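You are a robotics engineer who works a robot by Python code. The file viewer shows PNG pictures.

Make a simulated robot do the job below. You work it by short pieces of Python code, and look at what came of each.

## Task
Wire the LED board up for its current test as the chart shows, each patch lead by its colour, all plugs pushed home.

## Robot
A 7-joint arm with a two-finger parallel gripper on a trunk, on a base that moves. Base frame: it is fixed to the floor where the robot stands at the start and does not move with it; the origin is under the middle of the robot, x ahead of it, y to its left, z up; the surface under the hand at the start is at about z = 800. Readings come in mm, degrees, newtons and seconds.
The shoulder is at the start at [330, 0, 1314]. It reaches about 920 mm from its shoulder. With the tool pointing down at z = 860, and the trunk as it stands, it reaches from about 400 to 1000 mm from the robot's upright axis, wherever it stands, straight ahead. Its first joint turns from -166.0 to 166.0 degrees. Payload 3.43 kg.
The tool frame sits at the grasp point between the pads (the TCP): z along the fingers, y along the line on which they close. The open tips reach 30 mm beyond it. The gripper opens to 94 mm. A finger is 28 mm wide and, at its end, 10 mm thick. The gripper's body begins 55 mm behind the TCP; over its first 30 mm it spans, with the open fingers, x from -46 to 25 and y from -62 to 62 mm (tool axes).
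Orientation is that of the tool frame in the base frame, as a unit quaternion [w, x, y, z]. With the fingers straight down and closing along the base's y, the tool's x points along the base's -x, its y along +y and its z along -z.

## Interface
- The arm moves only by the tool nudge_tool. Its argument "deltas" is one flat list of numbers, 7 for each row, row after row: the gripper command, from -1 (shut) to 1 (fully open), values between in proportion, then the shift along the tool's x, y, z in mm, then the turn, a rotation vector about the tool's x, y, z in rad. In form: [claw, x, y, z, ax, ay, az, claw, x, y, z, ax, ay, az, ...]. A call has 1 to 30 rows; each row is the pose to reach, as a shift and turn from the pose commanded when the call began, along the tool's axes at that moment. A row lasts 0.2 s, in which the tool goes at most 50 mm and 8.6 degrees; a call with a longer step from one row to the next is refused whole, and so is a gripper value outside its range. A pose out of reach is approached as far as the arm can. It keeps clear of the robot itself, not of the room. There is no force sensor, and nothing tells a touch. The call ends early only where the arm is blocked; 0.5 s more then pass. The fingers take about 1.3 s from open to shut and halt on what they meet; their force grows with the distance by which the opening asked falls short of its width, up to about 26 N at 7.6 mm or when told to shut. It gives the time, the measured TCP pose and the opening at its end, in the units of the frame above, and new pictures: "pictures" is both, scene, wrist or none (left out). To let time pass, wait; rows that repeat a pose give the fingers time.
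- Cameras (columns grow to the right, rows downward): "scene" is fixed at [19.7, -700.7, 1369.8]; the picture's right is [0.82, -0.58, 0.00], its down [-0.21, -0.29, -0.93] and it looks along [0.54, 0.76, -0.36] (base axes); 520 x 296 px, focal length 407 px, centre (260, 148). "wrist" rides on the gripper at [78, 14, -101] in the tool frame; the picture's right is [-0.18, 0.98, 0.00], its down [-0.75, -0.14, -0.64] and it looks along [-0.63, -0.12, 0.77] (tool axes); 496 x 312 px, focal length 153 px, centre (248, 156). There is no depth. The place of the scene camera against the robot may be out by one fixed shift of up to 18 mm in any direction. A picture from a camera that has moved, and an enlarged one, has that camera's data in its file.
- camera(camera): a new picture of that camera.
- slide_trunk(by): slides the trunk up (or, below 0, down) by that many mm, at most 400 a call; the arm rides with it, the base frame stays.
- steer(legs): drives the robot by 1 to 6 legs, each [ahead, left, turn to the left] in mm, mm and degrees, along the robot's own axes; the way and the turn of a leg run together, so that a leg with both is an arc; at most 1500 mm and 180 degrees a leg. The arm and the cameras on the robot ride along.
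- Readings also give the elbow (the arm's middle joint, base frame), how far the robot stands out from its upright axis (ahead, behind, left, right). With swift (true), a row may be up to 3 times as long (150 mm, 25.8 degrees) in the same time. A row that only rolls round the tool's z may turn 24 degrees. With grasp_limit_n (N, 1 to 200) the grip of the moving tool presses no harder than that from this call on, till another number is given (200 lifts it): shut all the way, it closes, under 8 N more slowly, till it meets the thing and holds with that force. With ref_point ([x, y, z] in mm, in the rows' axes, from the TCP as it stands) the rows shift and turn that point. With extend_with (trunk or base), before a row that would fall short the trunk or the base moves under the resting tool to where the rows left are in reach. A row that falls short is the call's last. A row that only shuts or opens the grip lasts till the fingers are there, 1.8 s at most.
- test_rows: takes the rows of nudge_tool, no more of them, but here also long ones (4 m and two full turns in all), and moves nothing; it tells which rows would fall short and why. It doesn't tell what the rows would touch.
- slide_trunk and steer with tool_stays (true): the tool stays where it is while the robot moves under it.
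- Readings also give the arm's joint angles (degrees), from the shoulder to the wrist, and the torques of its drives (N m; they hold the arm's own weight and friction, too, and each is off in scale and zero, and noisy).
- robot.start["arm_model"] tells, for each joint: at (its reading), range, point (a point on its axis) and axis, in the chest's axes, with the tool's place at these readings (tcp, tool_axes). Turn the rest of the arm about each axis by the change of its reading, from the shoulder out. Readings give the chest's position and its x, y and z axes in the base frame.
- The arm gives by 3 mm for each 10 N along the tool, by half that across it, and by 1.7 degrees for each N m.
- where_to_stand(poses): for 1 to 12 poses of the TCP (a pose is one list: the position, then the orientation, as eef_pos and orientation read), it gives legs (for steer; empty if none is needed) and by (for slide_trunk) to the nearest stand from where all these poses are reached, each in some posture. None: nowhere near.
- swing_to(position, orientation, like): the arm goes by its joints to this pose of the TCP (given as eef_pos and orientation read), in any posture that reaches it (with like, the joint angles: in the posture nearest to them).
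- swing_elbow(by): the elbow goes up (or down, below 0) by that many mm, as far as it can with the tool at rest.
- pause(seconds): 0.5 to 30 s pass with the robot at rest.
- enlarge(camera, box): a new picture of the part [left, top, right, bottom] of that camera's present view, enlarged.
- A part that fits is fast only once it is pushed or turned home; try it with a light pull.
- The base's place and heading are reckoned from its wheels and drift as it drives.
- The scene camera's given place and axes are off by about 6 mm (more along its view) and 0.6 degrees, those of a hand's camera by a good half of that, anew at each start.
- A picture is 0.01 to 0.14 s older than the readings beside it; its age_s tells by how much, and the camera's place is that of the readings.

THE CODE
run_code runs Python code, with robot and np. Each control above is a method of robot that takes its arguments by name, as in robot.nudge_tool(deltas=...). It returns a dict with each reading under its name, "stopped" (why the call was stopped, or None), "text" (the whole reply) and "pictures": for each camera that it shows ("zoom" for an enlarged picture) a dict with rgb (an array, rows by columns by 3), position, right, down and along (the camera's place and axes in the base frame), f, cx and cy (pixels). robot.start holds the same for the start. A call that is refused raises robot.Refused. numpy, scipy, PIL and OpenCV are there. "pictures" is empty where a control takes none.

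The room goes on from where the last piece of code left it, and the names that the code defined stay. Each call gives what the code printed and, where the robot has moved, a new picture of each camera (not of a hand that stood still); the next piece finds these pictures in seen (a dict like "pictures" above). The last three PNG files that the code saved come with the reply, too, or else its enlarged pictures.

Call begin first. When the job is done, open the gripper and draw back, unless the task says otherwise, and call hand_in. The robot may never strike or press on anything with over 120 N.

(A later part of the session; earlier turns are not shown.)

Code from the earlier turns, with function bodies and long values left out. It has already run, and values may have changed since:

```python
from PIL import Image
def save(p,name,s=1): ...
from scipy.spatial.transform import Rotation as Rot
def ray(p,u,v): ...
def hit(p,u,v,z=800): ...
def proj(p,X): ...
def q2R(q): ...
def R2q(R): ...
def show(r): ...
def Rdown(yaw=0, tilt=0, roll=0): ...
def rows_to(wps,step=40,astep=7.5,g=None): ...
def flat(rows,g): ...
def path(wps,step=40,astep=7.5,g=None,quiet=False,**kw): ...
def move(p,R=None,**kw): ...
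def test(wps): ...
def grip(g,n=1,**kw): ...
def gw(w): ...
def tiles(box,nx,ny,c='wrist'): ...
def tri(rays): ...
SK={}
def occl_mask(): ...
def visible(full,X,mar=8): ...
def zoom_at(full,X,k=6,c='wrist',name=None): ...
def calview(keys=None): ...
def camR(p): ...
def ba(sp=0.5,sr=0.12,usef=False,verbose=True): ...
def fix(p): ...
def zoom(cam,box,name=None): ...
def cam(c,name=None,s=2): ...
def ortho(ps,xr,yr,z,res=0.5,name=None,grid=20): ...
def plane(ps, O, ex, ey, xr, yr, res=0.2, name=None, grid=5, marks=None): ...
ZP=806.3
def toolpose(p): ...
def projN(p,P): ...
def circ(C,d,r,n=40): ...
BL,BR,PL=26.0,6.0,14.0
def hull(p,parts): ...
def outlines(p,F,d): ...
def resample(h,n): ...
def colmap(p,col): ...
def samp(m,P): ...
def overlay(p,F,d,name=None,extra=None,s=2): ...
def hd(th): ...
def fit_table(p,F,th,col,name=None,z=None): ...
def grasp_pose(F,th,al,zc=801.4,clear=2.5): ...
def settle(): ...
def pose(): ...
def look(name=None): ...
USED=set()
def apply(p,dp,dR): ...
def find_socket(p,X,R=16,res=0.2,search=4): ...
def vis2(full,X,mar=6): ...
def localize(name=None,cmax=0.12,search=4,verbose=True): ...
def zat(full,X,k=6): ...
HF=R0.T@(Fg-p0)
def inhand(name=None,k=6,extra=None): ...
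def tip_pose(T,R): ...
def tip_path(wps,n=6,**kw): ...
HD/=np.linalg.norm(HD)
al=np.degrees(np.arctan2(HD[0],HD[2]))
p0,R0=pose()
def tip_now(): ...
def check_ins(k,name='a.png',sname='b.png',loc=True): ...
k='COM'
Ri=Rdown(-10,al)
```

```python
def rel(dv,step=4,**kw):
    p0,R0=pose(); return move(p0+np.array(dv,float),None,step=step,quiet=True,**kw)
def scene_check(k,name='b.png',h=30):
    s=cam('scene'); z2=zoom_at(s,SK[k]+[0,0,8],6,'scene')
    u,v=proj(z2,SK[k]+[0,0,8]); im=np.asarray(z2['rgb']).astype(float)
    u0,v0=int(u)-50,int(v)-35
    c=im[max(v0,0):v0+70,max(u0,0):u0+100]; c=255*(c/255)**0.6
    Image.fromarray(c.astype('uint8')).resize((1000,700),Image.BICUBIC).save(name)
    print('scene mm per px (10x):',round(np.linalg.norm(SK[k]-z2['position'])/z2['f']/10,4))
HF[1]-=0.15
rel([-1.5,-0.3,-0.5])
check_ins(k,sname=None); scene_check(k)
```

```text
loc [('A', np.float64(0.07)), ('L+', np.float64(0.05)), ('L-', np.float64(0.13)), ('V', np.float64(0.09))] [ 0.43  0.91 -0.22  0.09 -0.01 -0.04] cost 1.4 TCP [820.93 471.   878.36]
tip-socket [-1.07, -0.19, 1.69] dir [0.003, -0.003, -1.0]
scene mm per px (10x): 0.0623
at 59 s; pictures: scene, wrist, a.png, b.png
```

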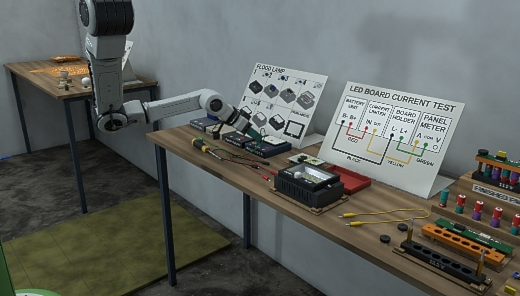

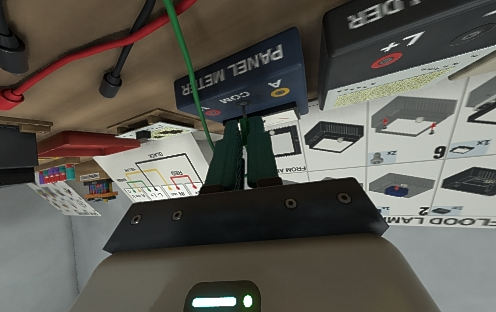

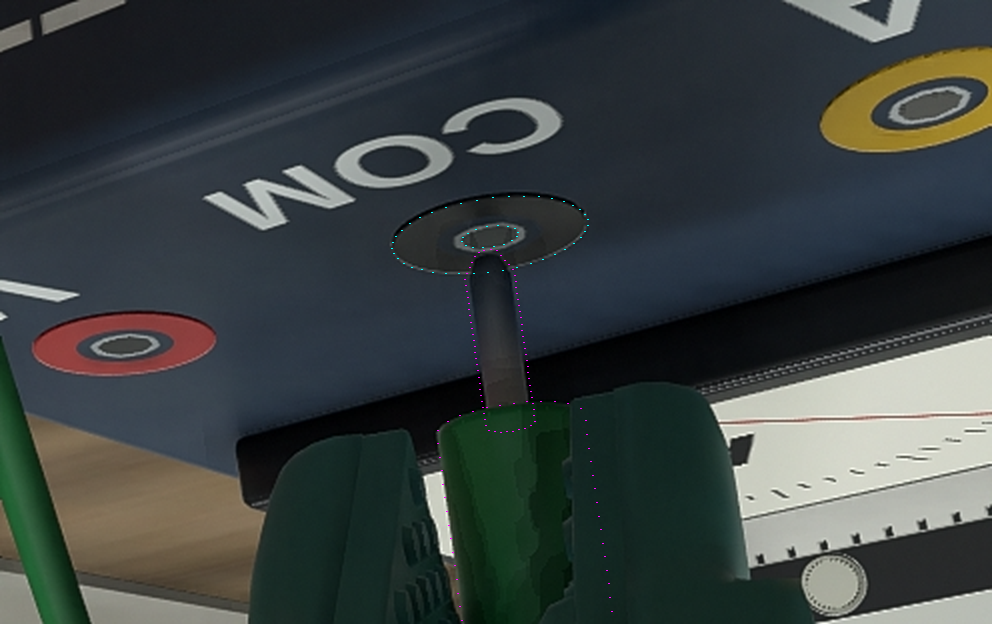

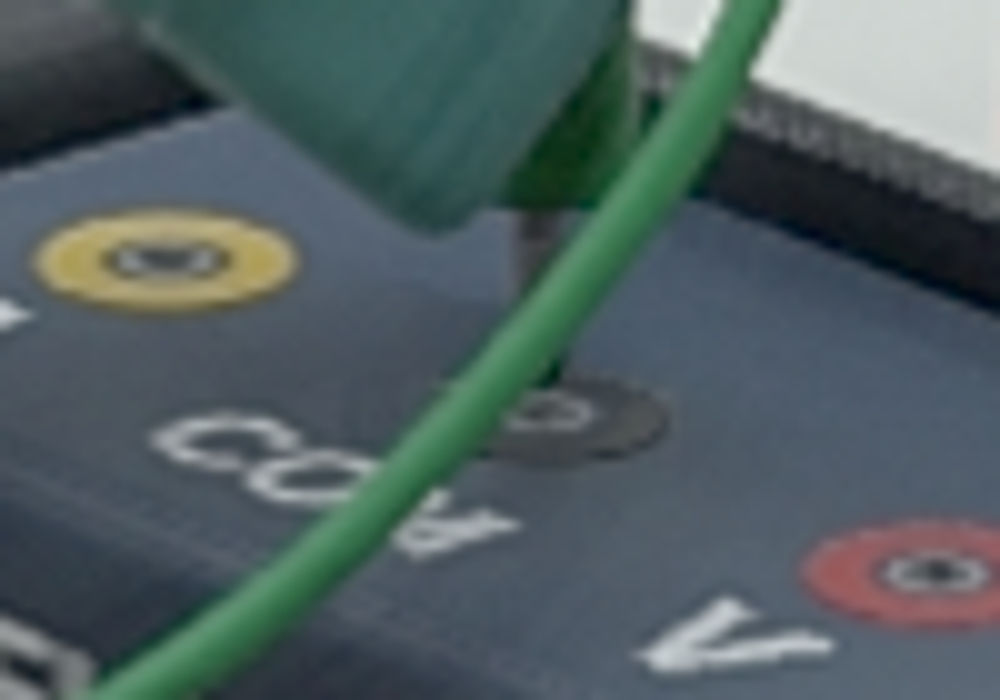

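```python
r=rel([0.3,0.1,-7],step=2); show(r); print(r['joint torques'])
check_ins(k,sname=None); scene_check(k)
```

```text
t 60.1 pos [821.5, 470.5, 872.4] q [0.412, 0.08, 0.907, -0.038] w 10.7 stop None
   J [-94.4, 31.6, 99.4, 104.3, -30.7, -48.6, -1.1] elb [355.6, 605.9, 998.1] base [0.8, 412.0, 0.3] chest [330.6, 414.0, 1317.7]
[-0.3, 5.08, -4.67, 6.34, -0.7, 0.02, -0.01]
loc [('A', np.float64(0.09)), ('L+', np.float64(0.06)), ('L-', np.float64(0.15)), ('V', np.float64(0.1))] [0.62 0.29 0.23 0.05 0.   0.01] cost 1.1 TCP [821.17 471.25 872.05]
tip-socket [-0.62, 0.05, -4.51] dir [0.007, -0.003, -1.0]
scene mm per px (10x): 0.0623
at 60 s; pictures: scene, wrist, a.png, b.png
```

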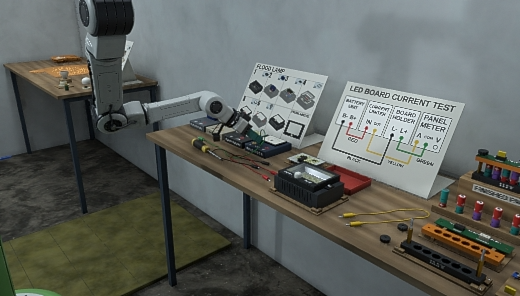

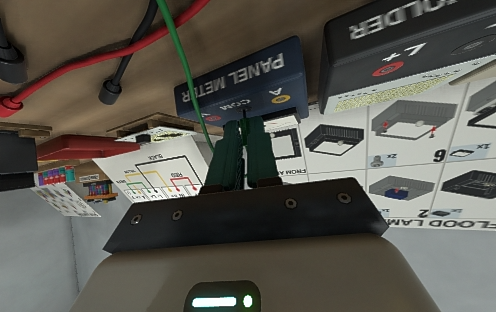

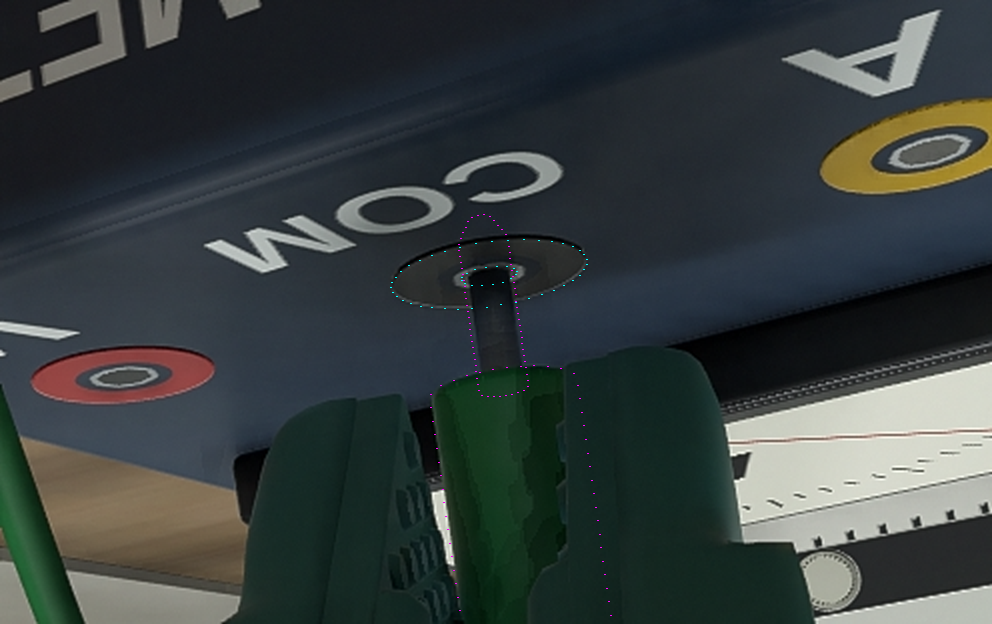

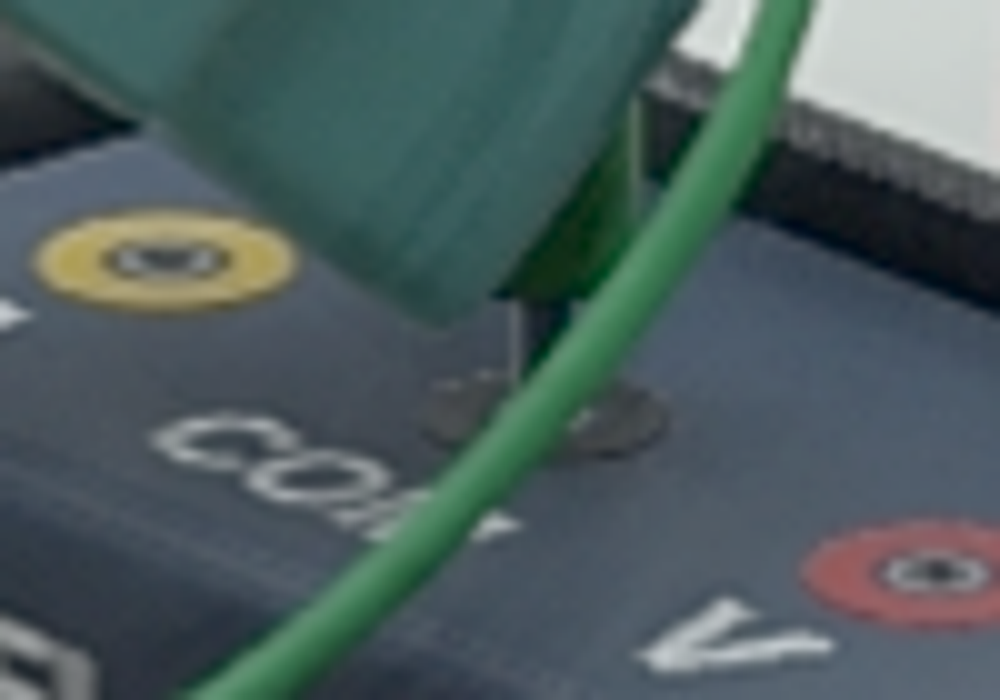

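```python
r=rel([0,0,-10.5],step=2); show(r); print(r['joint torques'])
check_ins(k,sname=None); scene_check(k)
```

```text
t 61.5 pos [819.8, 470.1, 866.5] q [0.416, 0.079, 0.905, -0.038] w 10.7 stop None
   J [-95.1, 31.4, 100.4, 103.4, -30.5, -46.8, -0.9] elb [348.8, 603.4, 997.0] base [0.8, 412.0, 0.3] chest [330.2, 414.1, 1317.9]
[-0.18, 3.9, -1.36, 3.61, -0.44, -1.38, 0.21]
loc [('A', np.float64(0.11)), ('L+', np.float64(0.07)), ('V', np.float64(0.12))] [ 0.2  -0.34  1.4   0.06 -0.04  0.02] cost 0.9 TCP [820.72 471.17 866.1 ]
tip-socket [-0.57, -0.08, -10.16] dir [0.018, -0.004, -1.0]
scene mm per px (10x): 0.0623
at 62 s; pictures: scene, wrist, a.png, b.png
```

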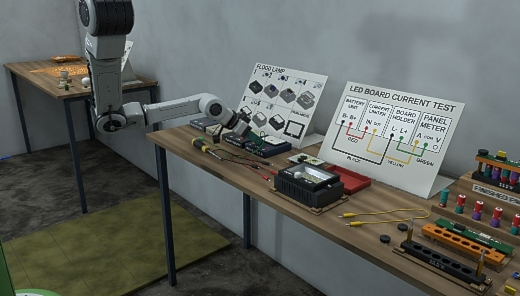

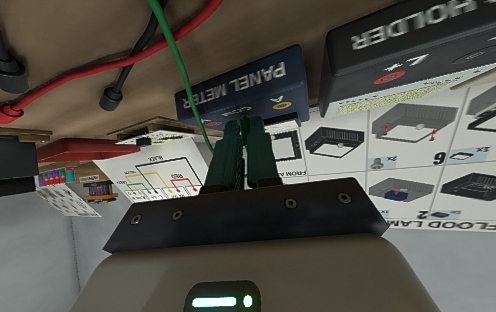

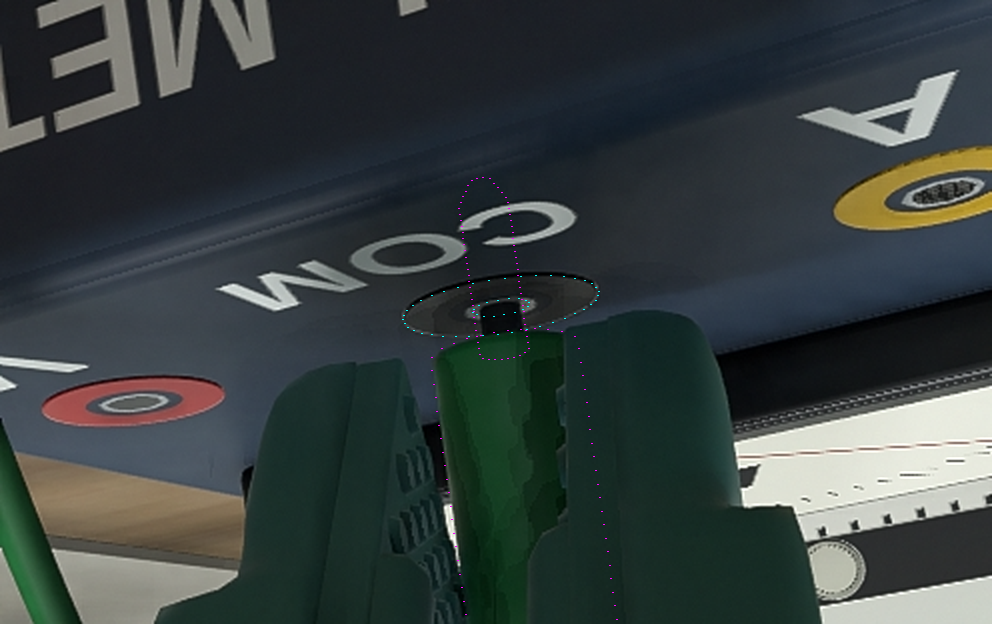

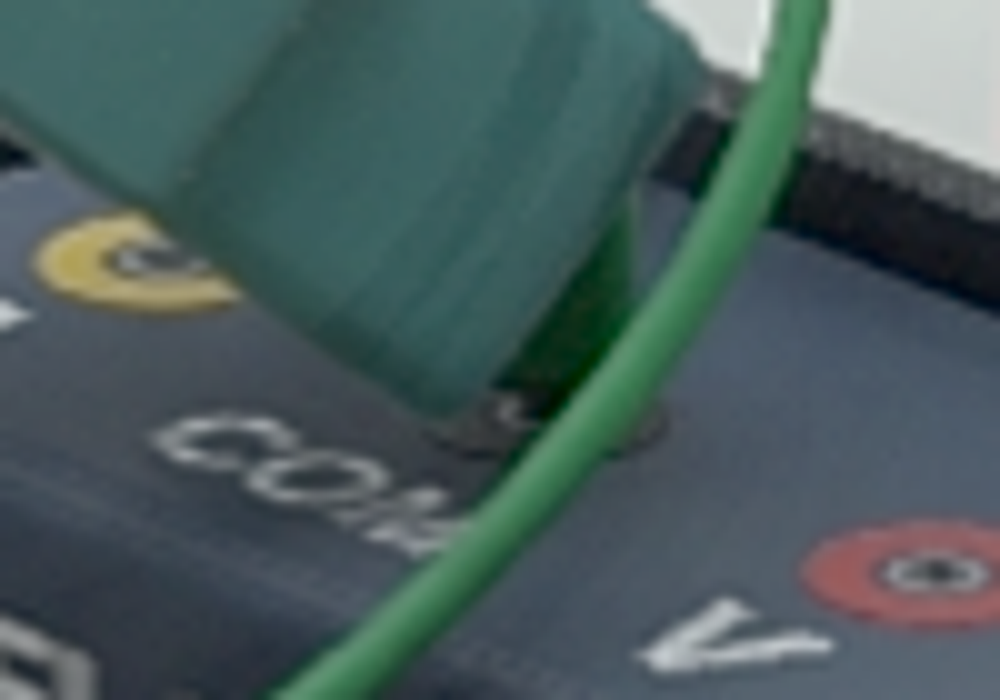

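```python
r=rel([0,0,-5],step=1.5); show(r); print(r['joint torques'])
check_ins(k,sname=None); scene_check(k)
```

```text
t 62.6 pos [819.5, 470.2, 861.5] q [0.416, 0.078, 0.905, -0.038] w 10.7 stop None
   J [-95.2, 31.3, 100.7, 102.8, -30.5, -46.1, -0.8] elb [347.0, 605.2, 997.5] base [0.8, 412.0, 0.3] chest [330.2, 414.0, 1317.8]
[0.31, 4.89, -0.36, 2.0, -0.42, -1.65, 0.21]
loc [('A', np.float64(0.13)), ('L+', np.float64(0.09)), ('V', np.float64(0.15))] [ 0.23  0.62  0.88 -0.03 -0.06 -0.02] cost 1.9 TCP [820.82 471.06 862.05]
tip-socket [-0.44, -0.14, -14.2] dir [0.019, -0.004, -1.0]
scene mm per px (10x): 0.0623
at 63 s; pictures: scene, wrist, a.png, b.png
```

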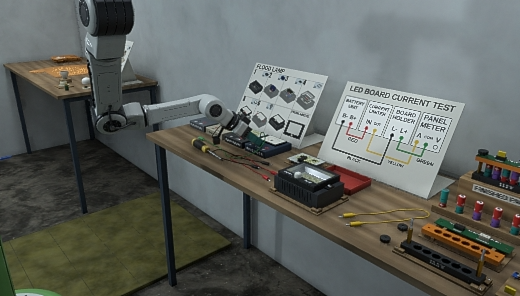

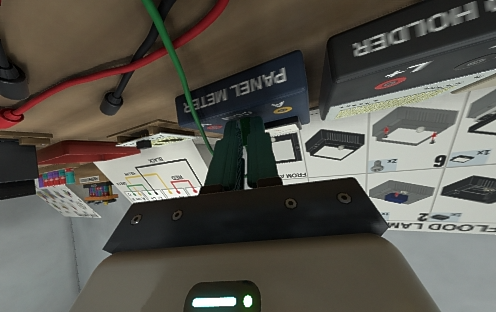

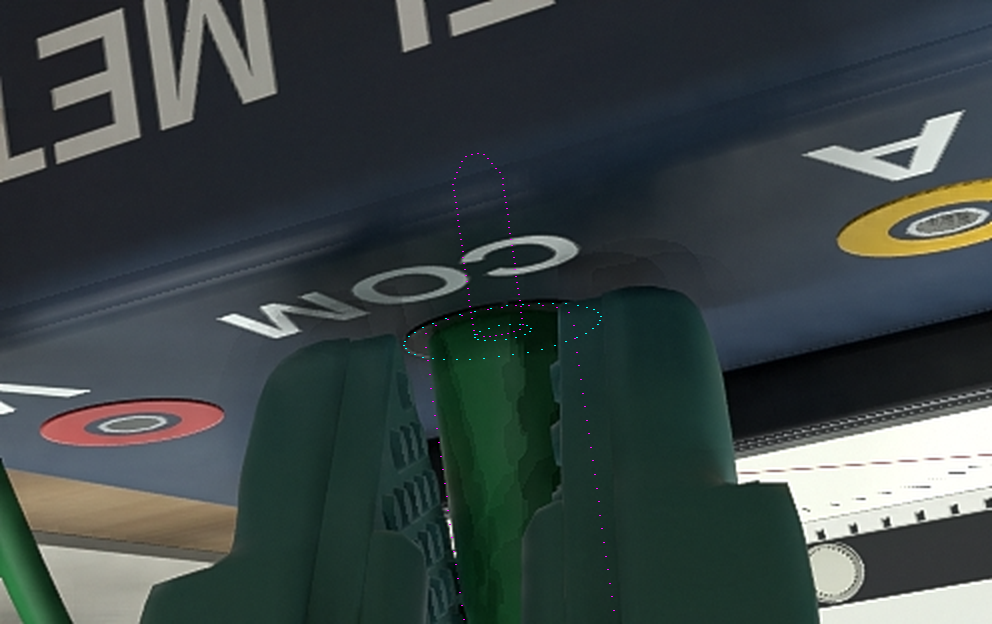

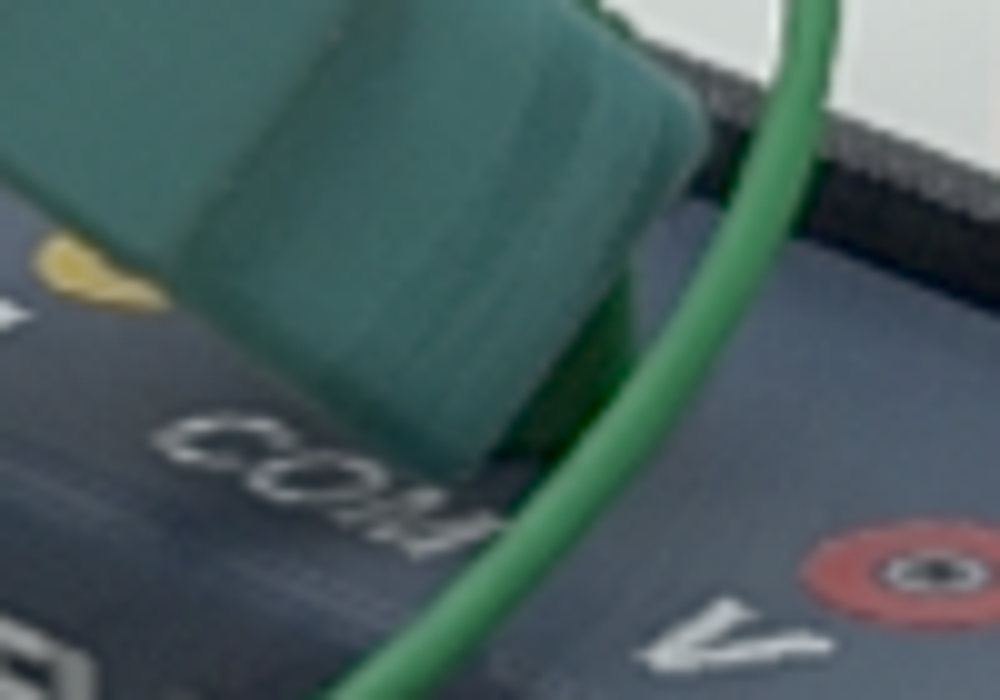

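```python
r=rel([0,0,-3],step=1.5); show(r); print(r['joint torques'])
check_ins(k,sname=None)
r=rel([0,0,7],step=2); show(r); print(r['joint torques'])
check_ins(k,'b.png',sname=None);
```

```text
t 63.3 pos [820.4, 470.4, 861.6] q [0.42, 0.079, 0.903, -0.04] w 10.7 stop None
   J [-95.3, 31.4, 101.0, 102.4, -30.8, -45.0, -0.5] elb [347.0, 605.2, 997.5] base [0.8, 412.0, 0.3] chest [330.7, 413.5, 1318.2]
[-0.24, 5.5, 0.43, 0.34, 0.01, -2.6, 0.14]
loc [('A', np.float64(0.14)), ('L+', np.float64(0.09)), ('V', np.float64(0.14))] [ 0.42  1.02  0.53  0.12 -0.01  0.02] cost 1.7 TCP [821.18 471.27 861.4 ]
tip-socket [0.3, -0.19, -14.61] dir [0.027, -0.008, -1.0]
t 64.2 pos [820.7, 470.4, 861.9] q [0.414, 0.079, 0.906, -0.039] w 10.7 stop None
   J [-94.8, 31.5, 100.5, 102.6, -30.9, -46.2, -0.6] elb [349.6, 602.5, 998.2] base [0.9, 412.0, 0.3] chest [331.2, 413.5, 1317.8]
[0.35, 5.1, -4.26, 4.47, -0.42, -0.48, 0.08]
loc [('A', np.float64(0.15)), ('L+', np.float64(0.09)), ('V', np.float64(0.15))] [-0.48 -0.81 -0.98  0.12  0.04  0.  ] cost 3.2 TCP [821.53 471.33 861.79]
tip-socket [-0.01, -0.1, -14.6] dir [0.013, -0.007, -1.0]
at 64 s; pictures: scene, wrist, a.png, b.png
```

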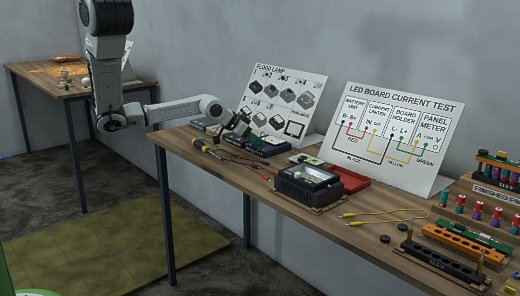

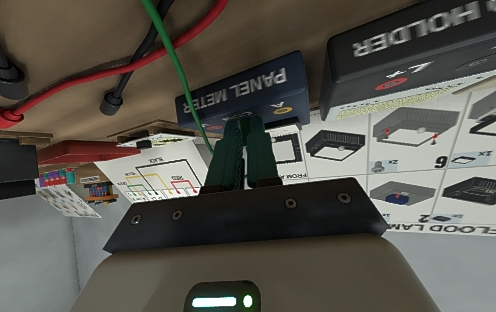

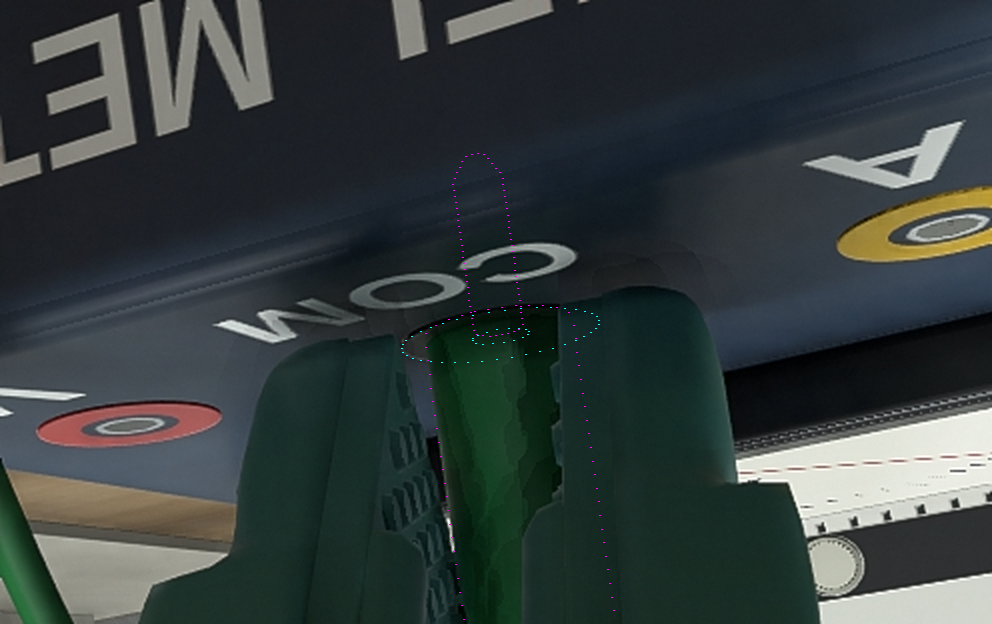

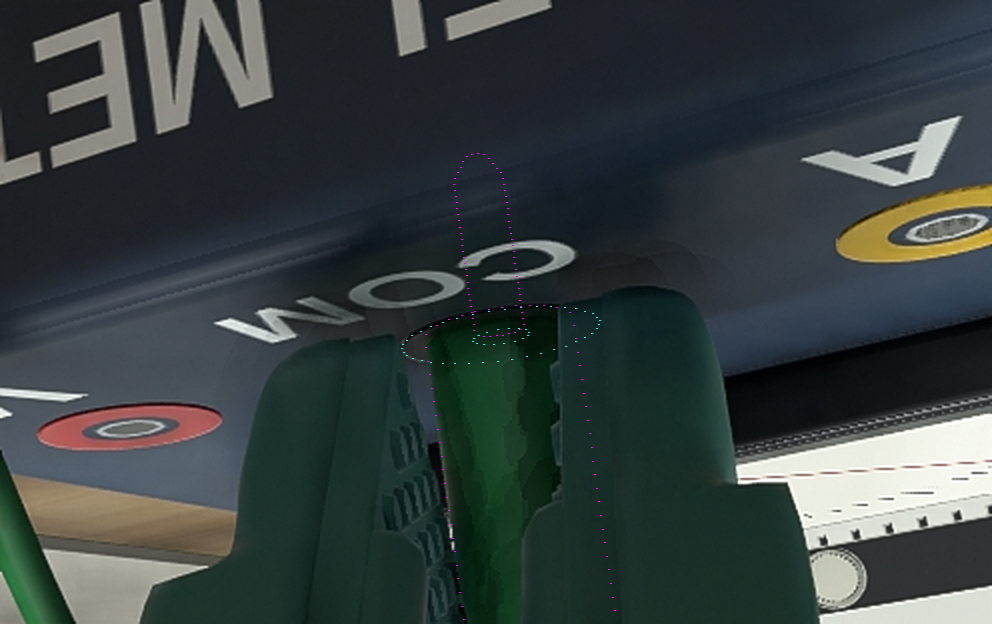

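```python
def release(w=21,back=70):
    grip(gw(w),2); p0,R0=pose()
    return path([(p0-R0[:,2]*15,None)],step=6,quiet=True)
rel([0,0,2]); release(); USED.add('COM')
full=look(); z=zoom_at(full,SK['COM']+[0,0,15],5,name='a.png')
p0,R0=pose(); move(p0-R0[:,2]*60+[0,0,30],None,step=15,quiet=True)
def survey(p=[790,540,1000],R=None,name='b.png',xr=(600,900),yr=(220,900),res=0.5):
    R=Rdown(15,-10) if R is None else R
    move(p,R,g=1.0); full=cam('wrist')
    T=tiles([0,0,496,156],4,2); ortho(T,xr,yr,803,res,name); return T
T=survey()
zoom_at(cam('scene'),[760,540,830],4,'scene','c.png');
```

```text
width 20.6 None
t 70.3 pos [790.3, 540.6, 1000.3] q [-0.088, -0.128, 0.988, -0.013] w 94.0 stop None
   J [-60.2, 61.8, 74.9, 85.5, -66.2, -109.4, -34.9] elb [525.6, 681.5, 1151.0] base [0.8, 412.0, 0.3] chest [330.3, 412.8, 1316.0]
at 70 s; pictures: scene, wrist, a.png, b.png, c.png
```

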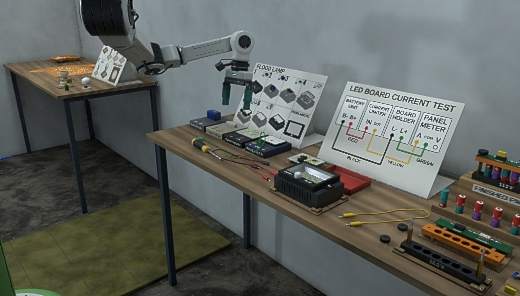

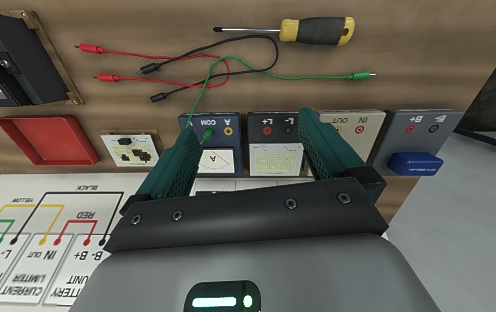

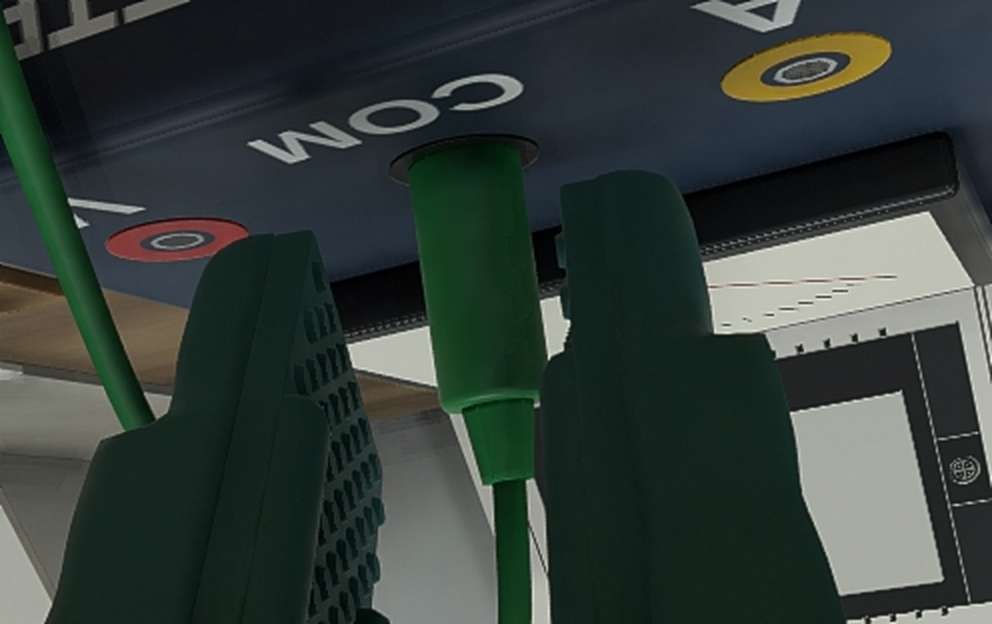

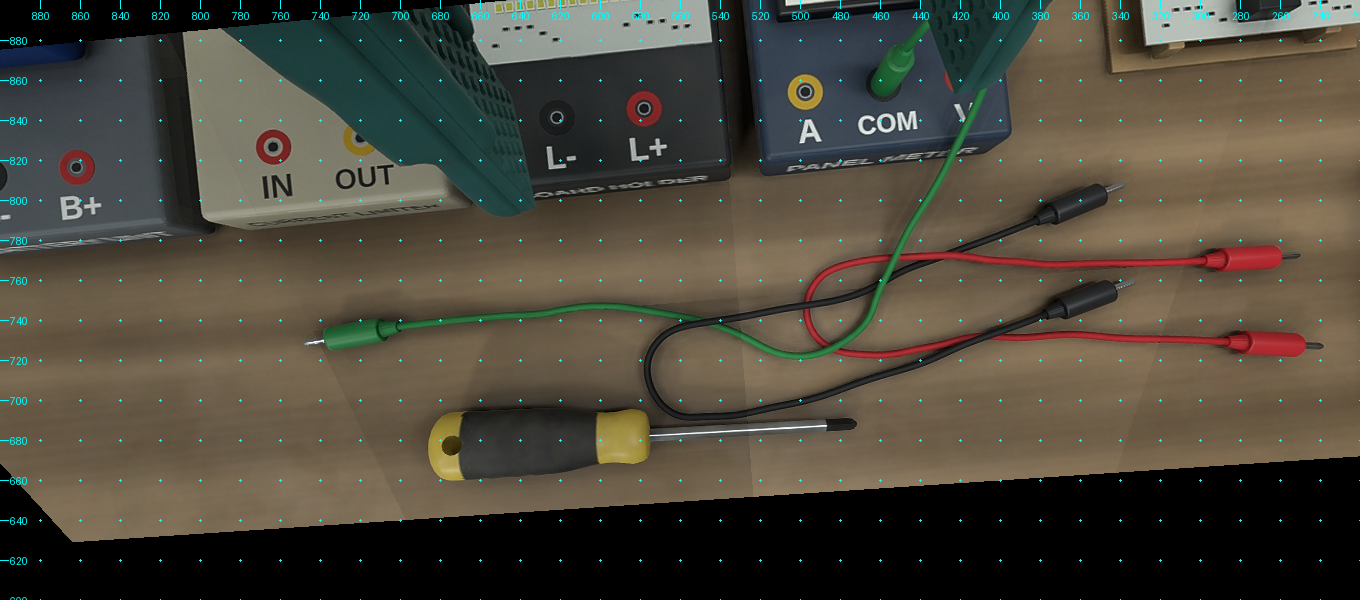

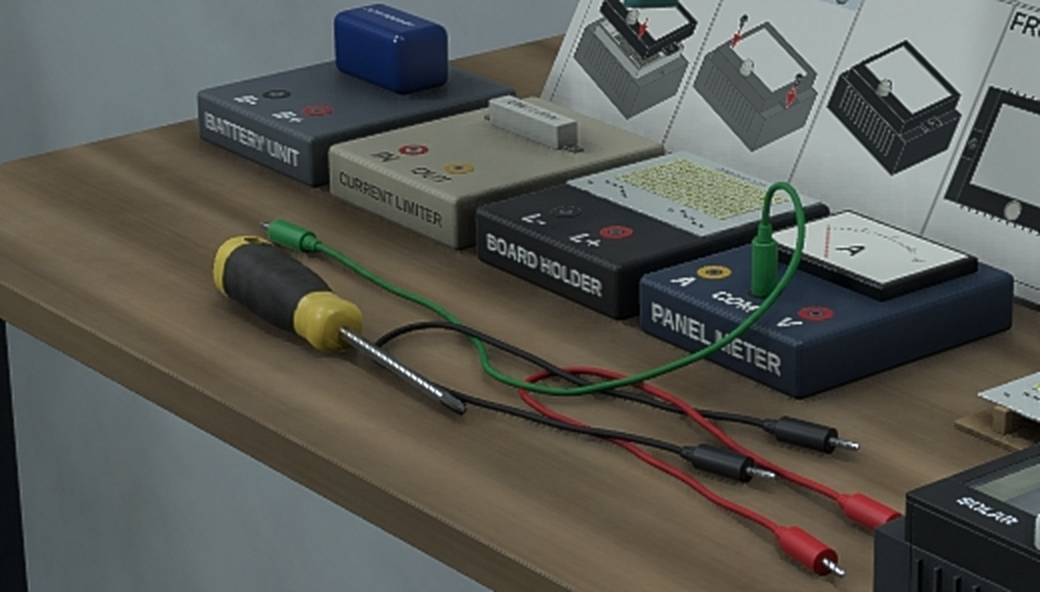

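```python
def vgrasp_pose(F,th,ztip=803.4,s=-13,flip=False):
    yaw=(th-180+(180 if flip else 0)+180)%360-180
    c=np.array(F,float)+s*hd(th); c[2]=ztip+30
    return c,Rdown(yaw,0)
Fk=np.array([755.5,345,ZP]); thk=-69
p,R=vgrasp_pose(Fk,thk)
path([([770,400,990],Rdown(60,0)),(p+[0,0,40],R)],g=gw(24))
full=localize(); z=zat(full,Fk-10*hd(thk),5); Fk,thk=fit_table(z,Fk,thk,'black','a.png')
```

```text
t 73.5 pos [754.0, 355.9, 872.3] q [0.0, 0.826, -0.563, -0.001] w 24.2 stop None
   J [-51.2, 45.1, 85.2, 96.5, -45.6, -98.1, -151.5] elb [527.7, 598.8, 1055.1] base [0.9, 412.0, 0.3] chest [330.4, 412.7, 1316.1]
loc [('V', np.float64(0.02))] [-0.12 -0.69  0.51  0.02 -0.01  0.01] cost 0.1 TCP [754.11 356.91 872.13]
plug F [753.4 351.8 806.3] heading -70.7 score 0.23
at 74 s; pictures: scene, wrist, a.png
```

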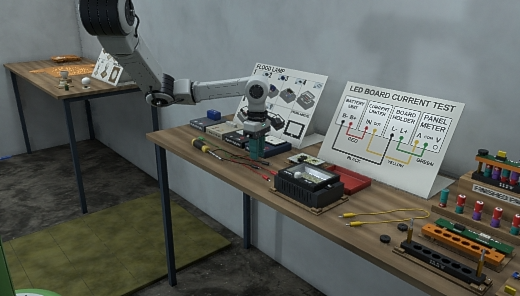

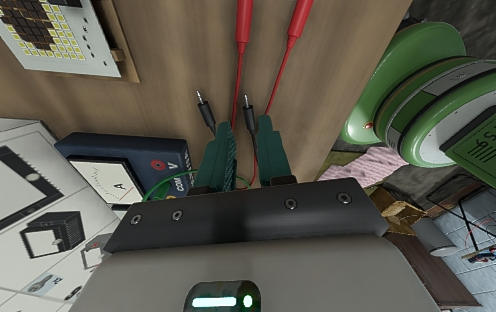

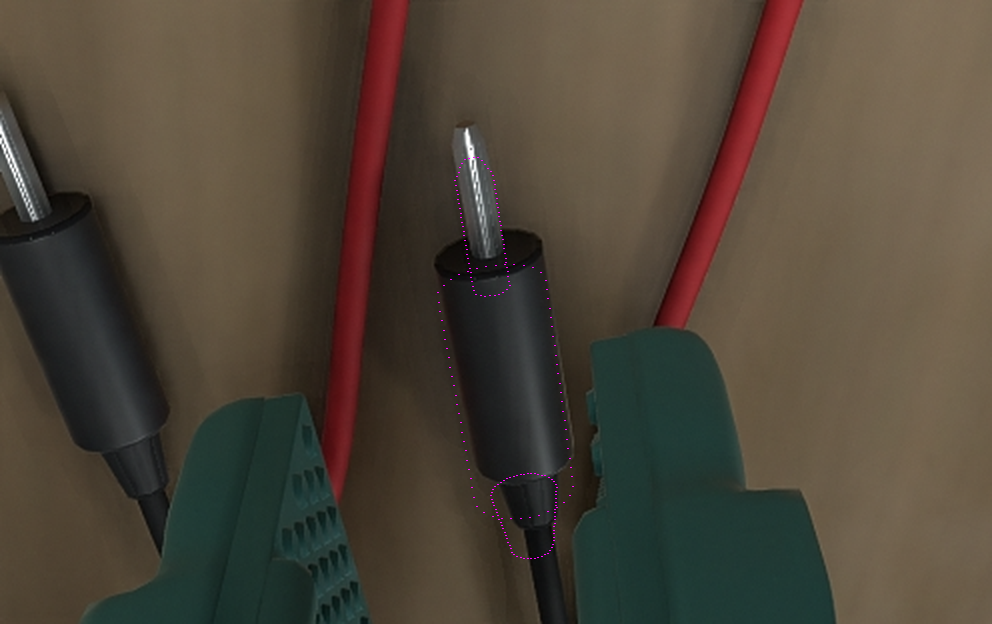

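```python
_colmap=colmap
def colmap(p,col):
    if col!='black': return _colmap(p,col)
    im=np.asarray(p['rgb']).astype(float); R_,G_,B_=im[...,0],im[...,1],im[...,2]
    return np.clip((13-(R_-B_))/12,0,1)*np.clip((18-(G_-R_))/8,0,1)*np.clip((170-G_)/30,0,1)
Fk,thk=fit_table(z,Fk+3*hd(thk),thk,'black','a.png')
p,R=vgrasp_pose(Fk,thk,803.8)
move(p+[0,0,10],R,step=10,g=gw(19),quiet=True)
full=localize(); z=zat(full,Fk-10*hd(thk),5); Fk,thk=fit_table(z,Fk,thk,'black','b.png')
p,R=vgrasp_pose(Fk,thk,803.6); print(p-pose()[0])
```

```text
plug F [754.5 348.2 806.3] heading -70.7 score 0.24
loc [('V', np.float64(0.03))] [-0.09 -1.11  0.61 -0.   -0.03 -0.05] cost 0.4 TCP [750.31 362.01 844.75]
plug F [755.8 349.  806.3] heading -61.5 score 0.14
[ -0.7  -1.6 -11.1]
at 75 s; pictures: scene, wrist, a.png, b.png
```

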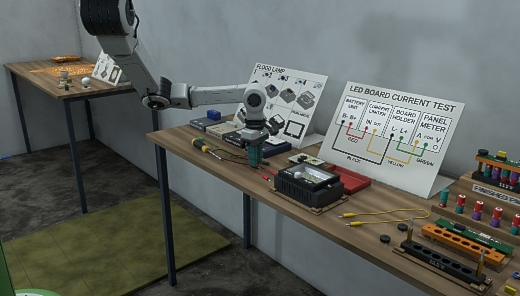

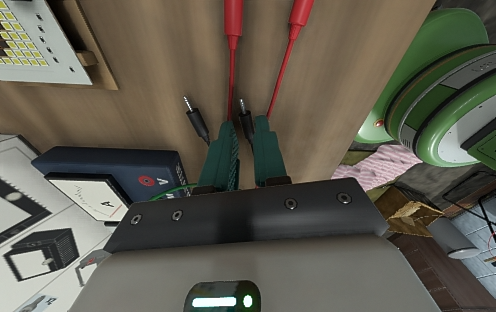

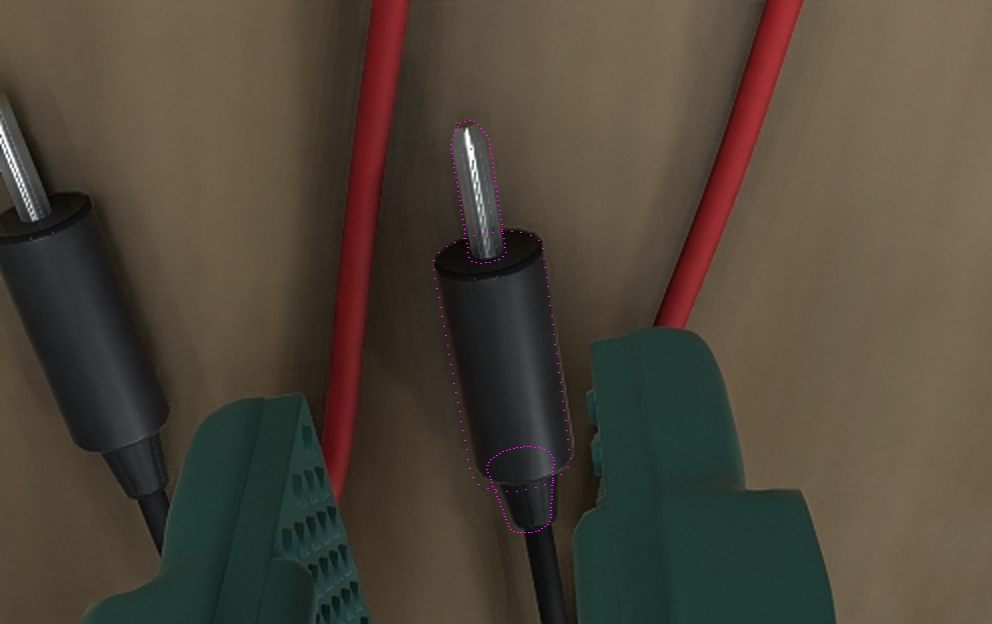

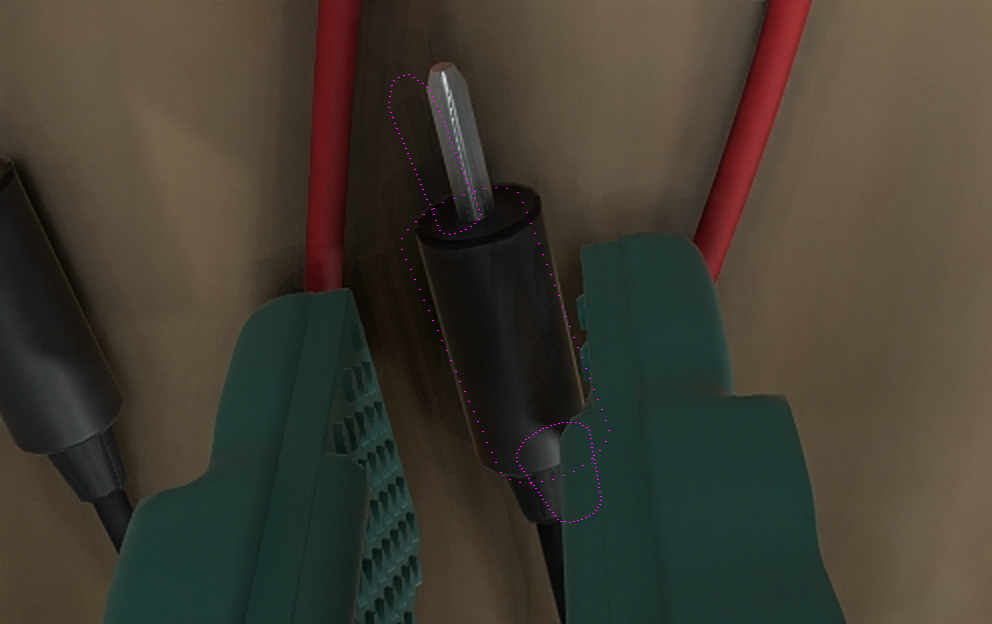

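```python
Fk=np.array([754.5,348.2,ZP]); thk=-70.7
p,R=vgrasp_pose(Fk,thk,803.6)
move(p,R,step=4,quiet=True); full=localize()
grip(-1,2)
full=localize(); p0,R0=pose(); HF=R0.T@(Fk-p0); HD=R0.T@hd(thk); print(HF,HD)
move(p0+[-5,10,40],None,step=10)
inhand('a.png',4)
zoom_at(cam('scene'),[740,440,830],4,'scene','c.png');
```

```text
loc [('V', np.float64(0.03))] [ 2.37 -1.16  1.13  0.04 -0.09 -0.1 ] cost 3.7 TCP [749.53 360.61 833.55]
width 10.9 None
loc [('V', np.float64(0.03))] [ 0.56  0.22  0.76  0.06 -0.06 -0.04] cost 1.2 TCP [750.31 360.69 833.53]
[13.2  0.2 27.2] [ 1.  0. -0.]
t 78.5 pos [744.2, 368.8, 872.9] q [0.0, 0.816, -0.577, -0.001] w 11.0 stop None
   J [-54.6, 44.8, 86.6, 98.8, -45.3, -98.7, -148.6] elb [514.6, 605.0, 1057.0] base [0.8, 412.0, 0.3] chest [330.4, 412.8, 1316.5]
at 79 s; pictures: scene, wrist, a.png, c.png
```

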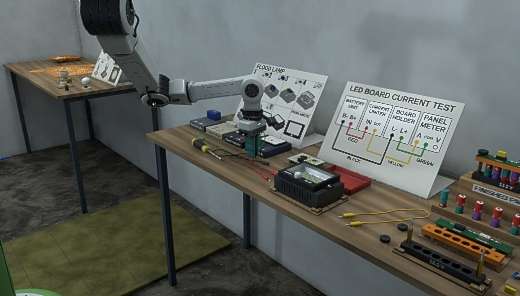

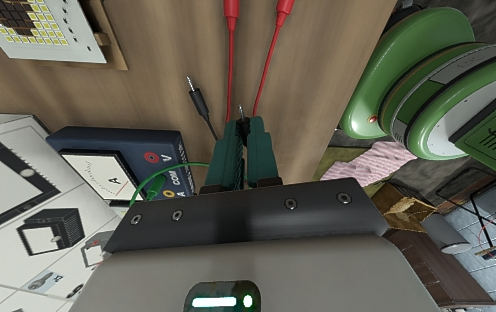

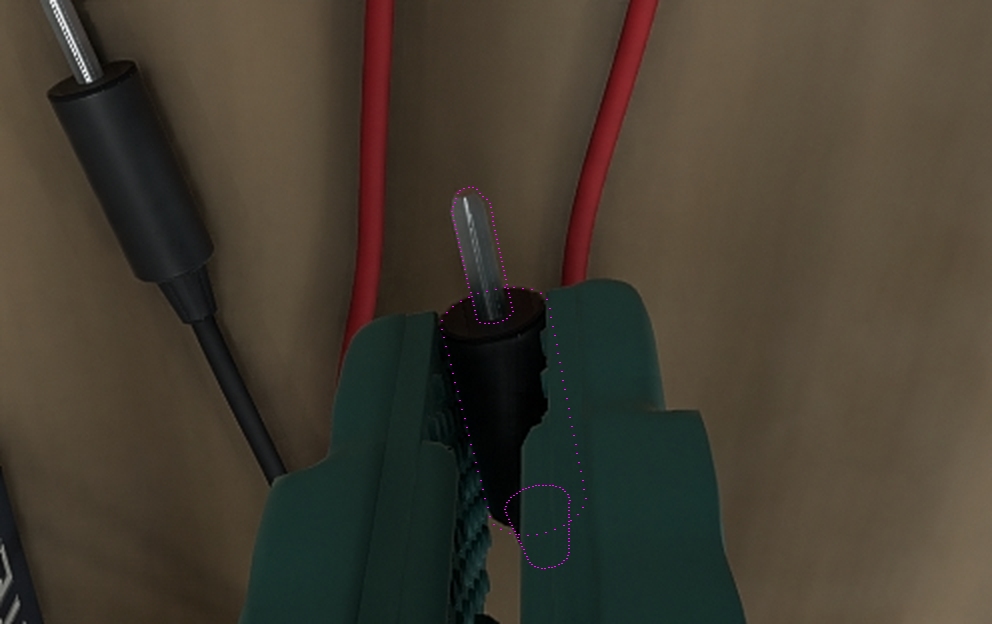

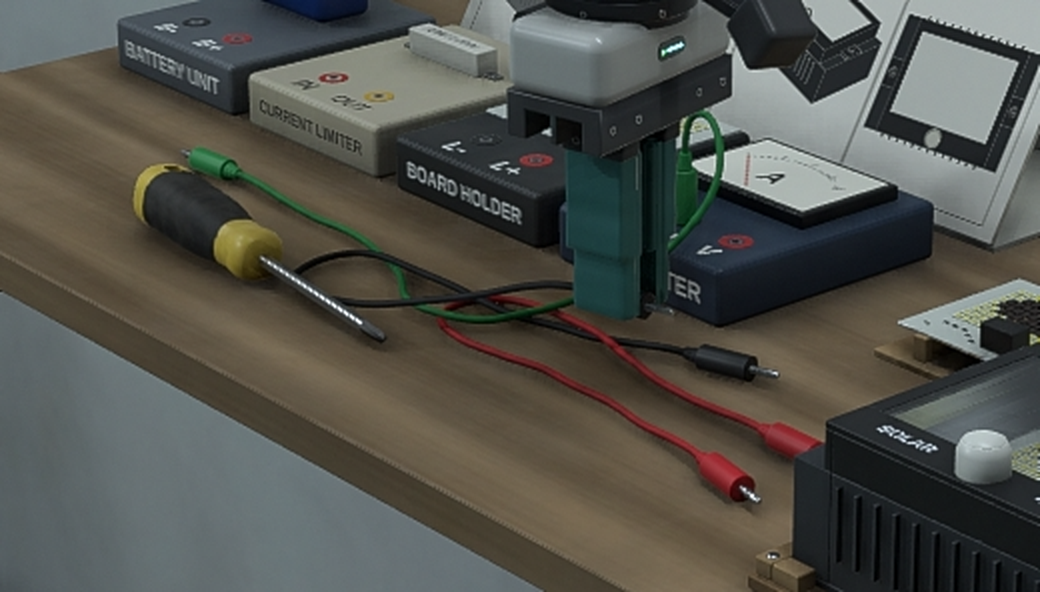

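```python
r=path([([730,420,950],Rdown(90,0)),([700,500,1010],Rdown(45,0)),([700,590,1020],Rdown(0,0))],step=20,astep=7)
zoom_at(cam('scene'),[740,560,880],3,'scene','a.png');
r=path([([730,690,990],Rdown(-50,0)),([760,790,920],Rdown(-88,0))],step=20,astep=7)
zoom_at(cam('scene'),[740,600,850],3,'scene','b.png');
```

```text
t 83.1 pos [700.3, 592.4, 1019.9] q [0.001, 0.001, 1.0, 0.001] w 11.0 stop None
   J [-81.9, 76.4, 93.7, 108.5, -75.8, -90.8, -26.8] elb [416.9, 764.5, 1231.3] base [0.8, 412.0, 0.3] chest [331.4, 413.2, 1319.4]
t 86.5 pos [760.3, 789.1, 918.6] q [0.0, 0.694, 0.72, -0.003] w 11.0 stop None
   J [-77.4, 74.8, 99.0, 63.5, -80.2, -75.7, 99.4] elb [445.3, 754.1, 1211.3] base [0.8, 412.0, 0.3] chest [331.0, 413.2, 1315.7]
at 87 s; pictures: scene, wrist, a.png, b.png
```

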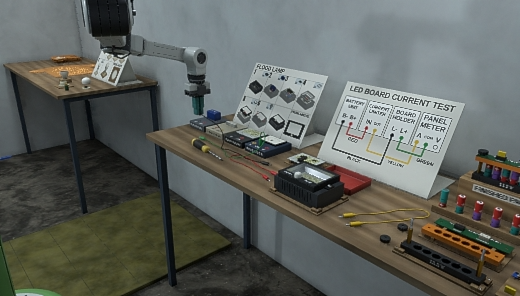

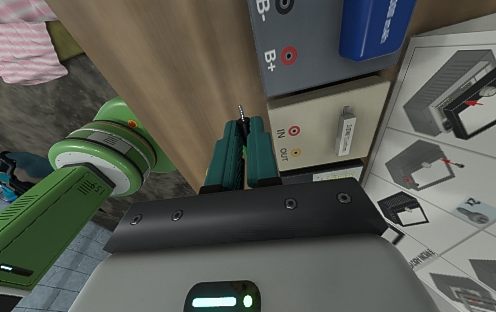

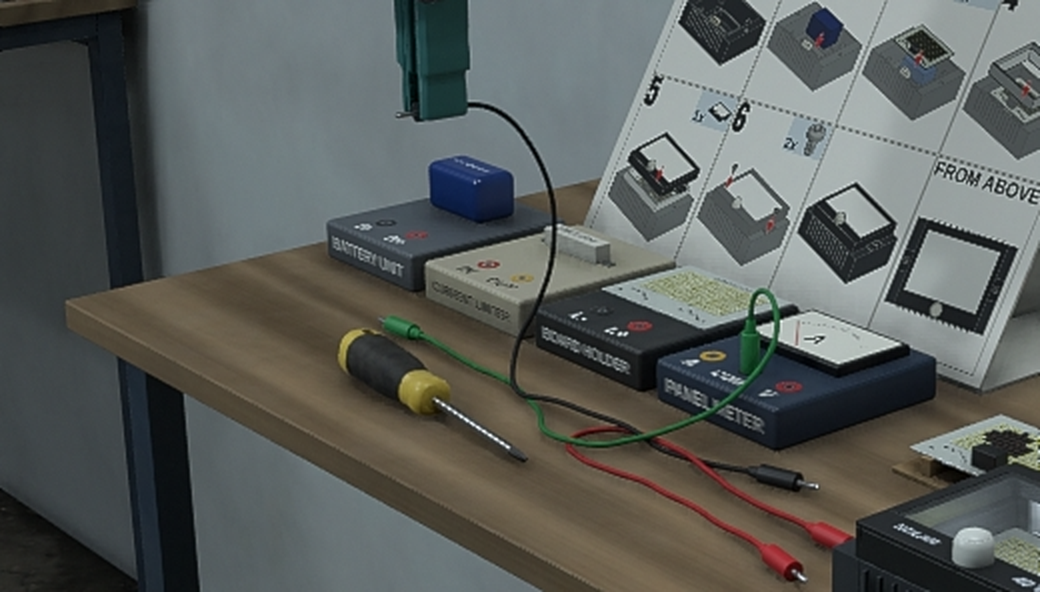

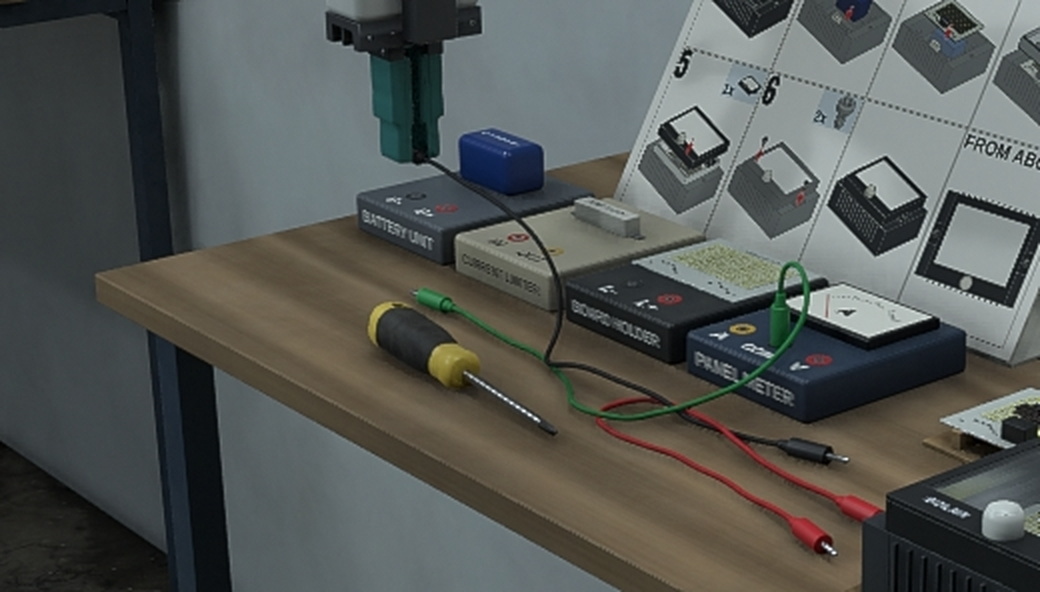

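```python
r=path([([765,870,900],None)],step=10)
zoom_at(cam('scene'),[750,520,820],5,'scene','a.png');
r=path([([775,940,895],None)],step=8)
zoom_at(cam('scene'),[750,520,820],5,'scene','b.png');
```

```text
t 88.8 pos [765.0, 868.5, 898.9] q [0.0, 0.693, 0.721, -0.004] w 11.0 stop None
   J [-71.2, 72.7, 95.3, 39.3, -82.8, -73.7, 117.8] elb [475.9, 733.5, 1204.7] base [0.8, 412.0, 0.3] chest [330.3, 413.5, 1317.9]
t 91.2 pos [770.2, 917.6, 897.9] q [0.0, 0.693, 0.721, -0.002] w 11.0 stop None
   J [-55.4, 72.2, 87.7, 1.8, -87.0, -72.5, 141.2] elb [561.7, 680.9, 1207.1] base [0.8, 412.0, 0.3] chest [330.3, 413.5, 1317.9]
at 91 s; pictures: scene, wrist, a.png, b.png
```

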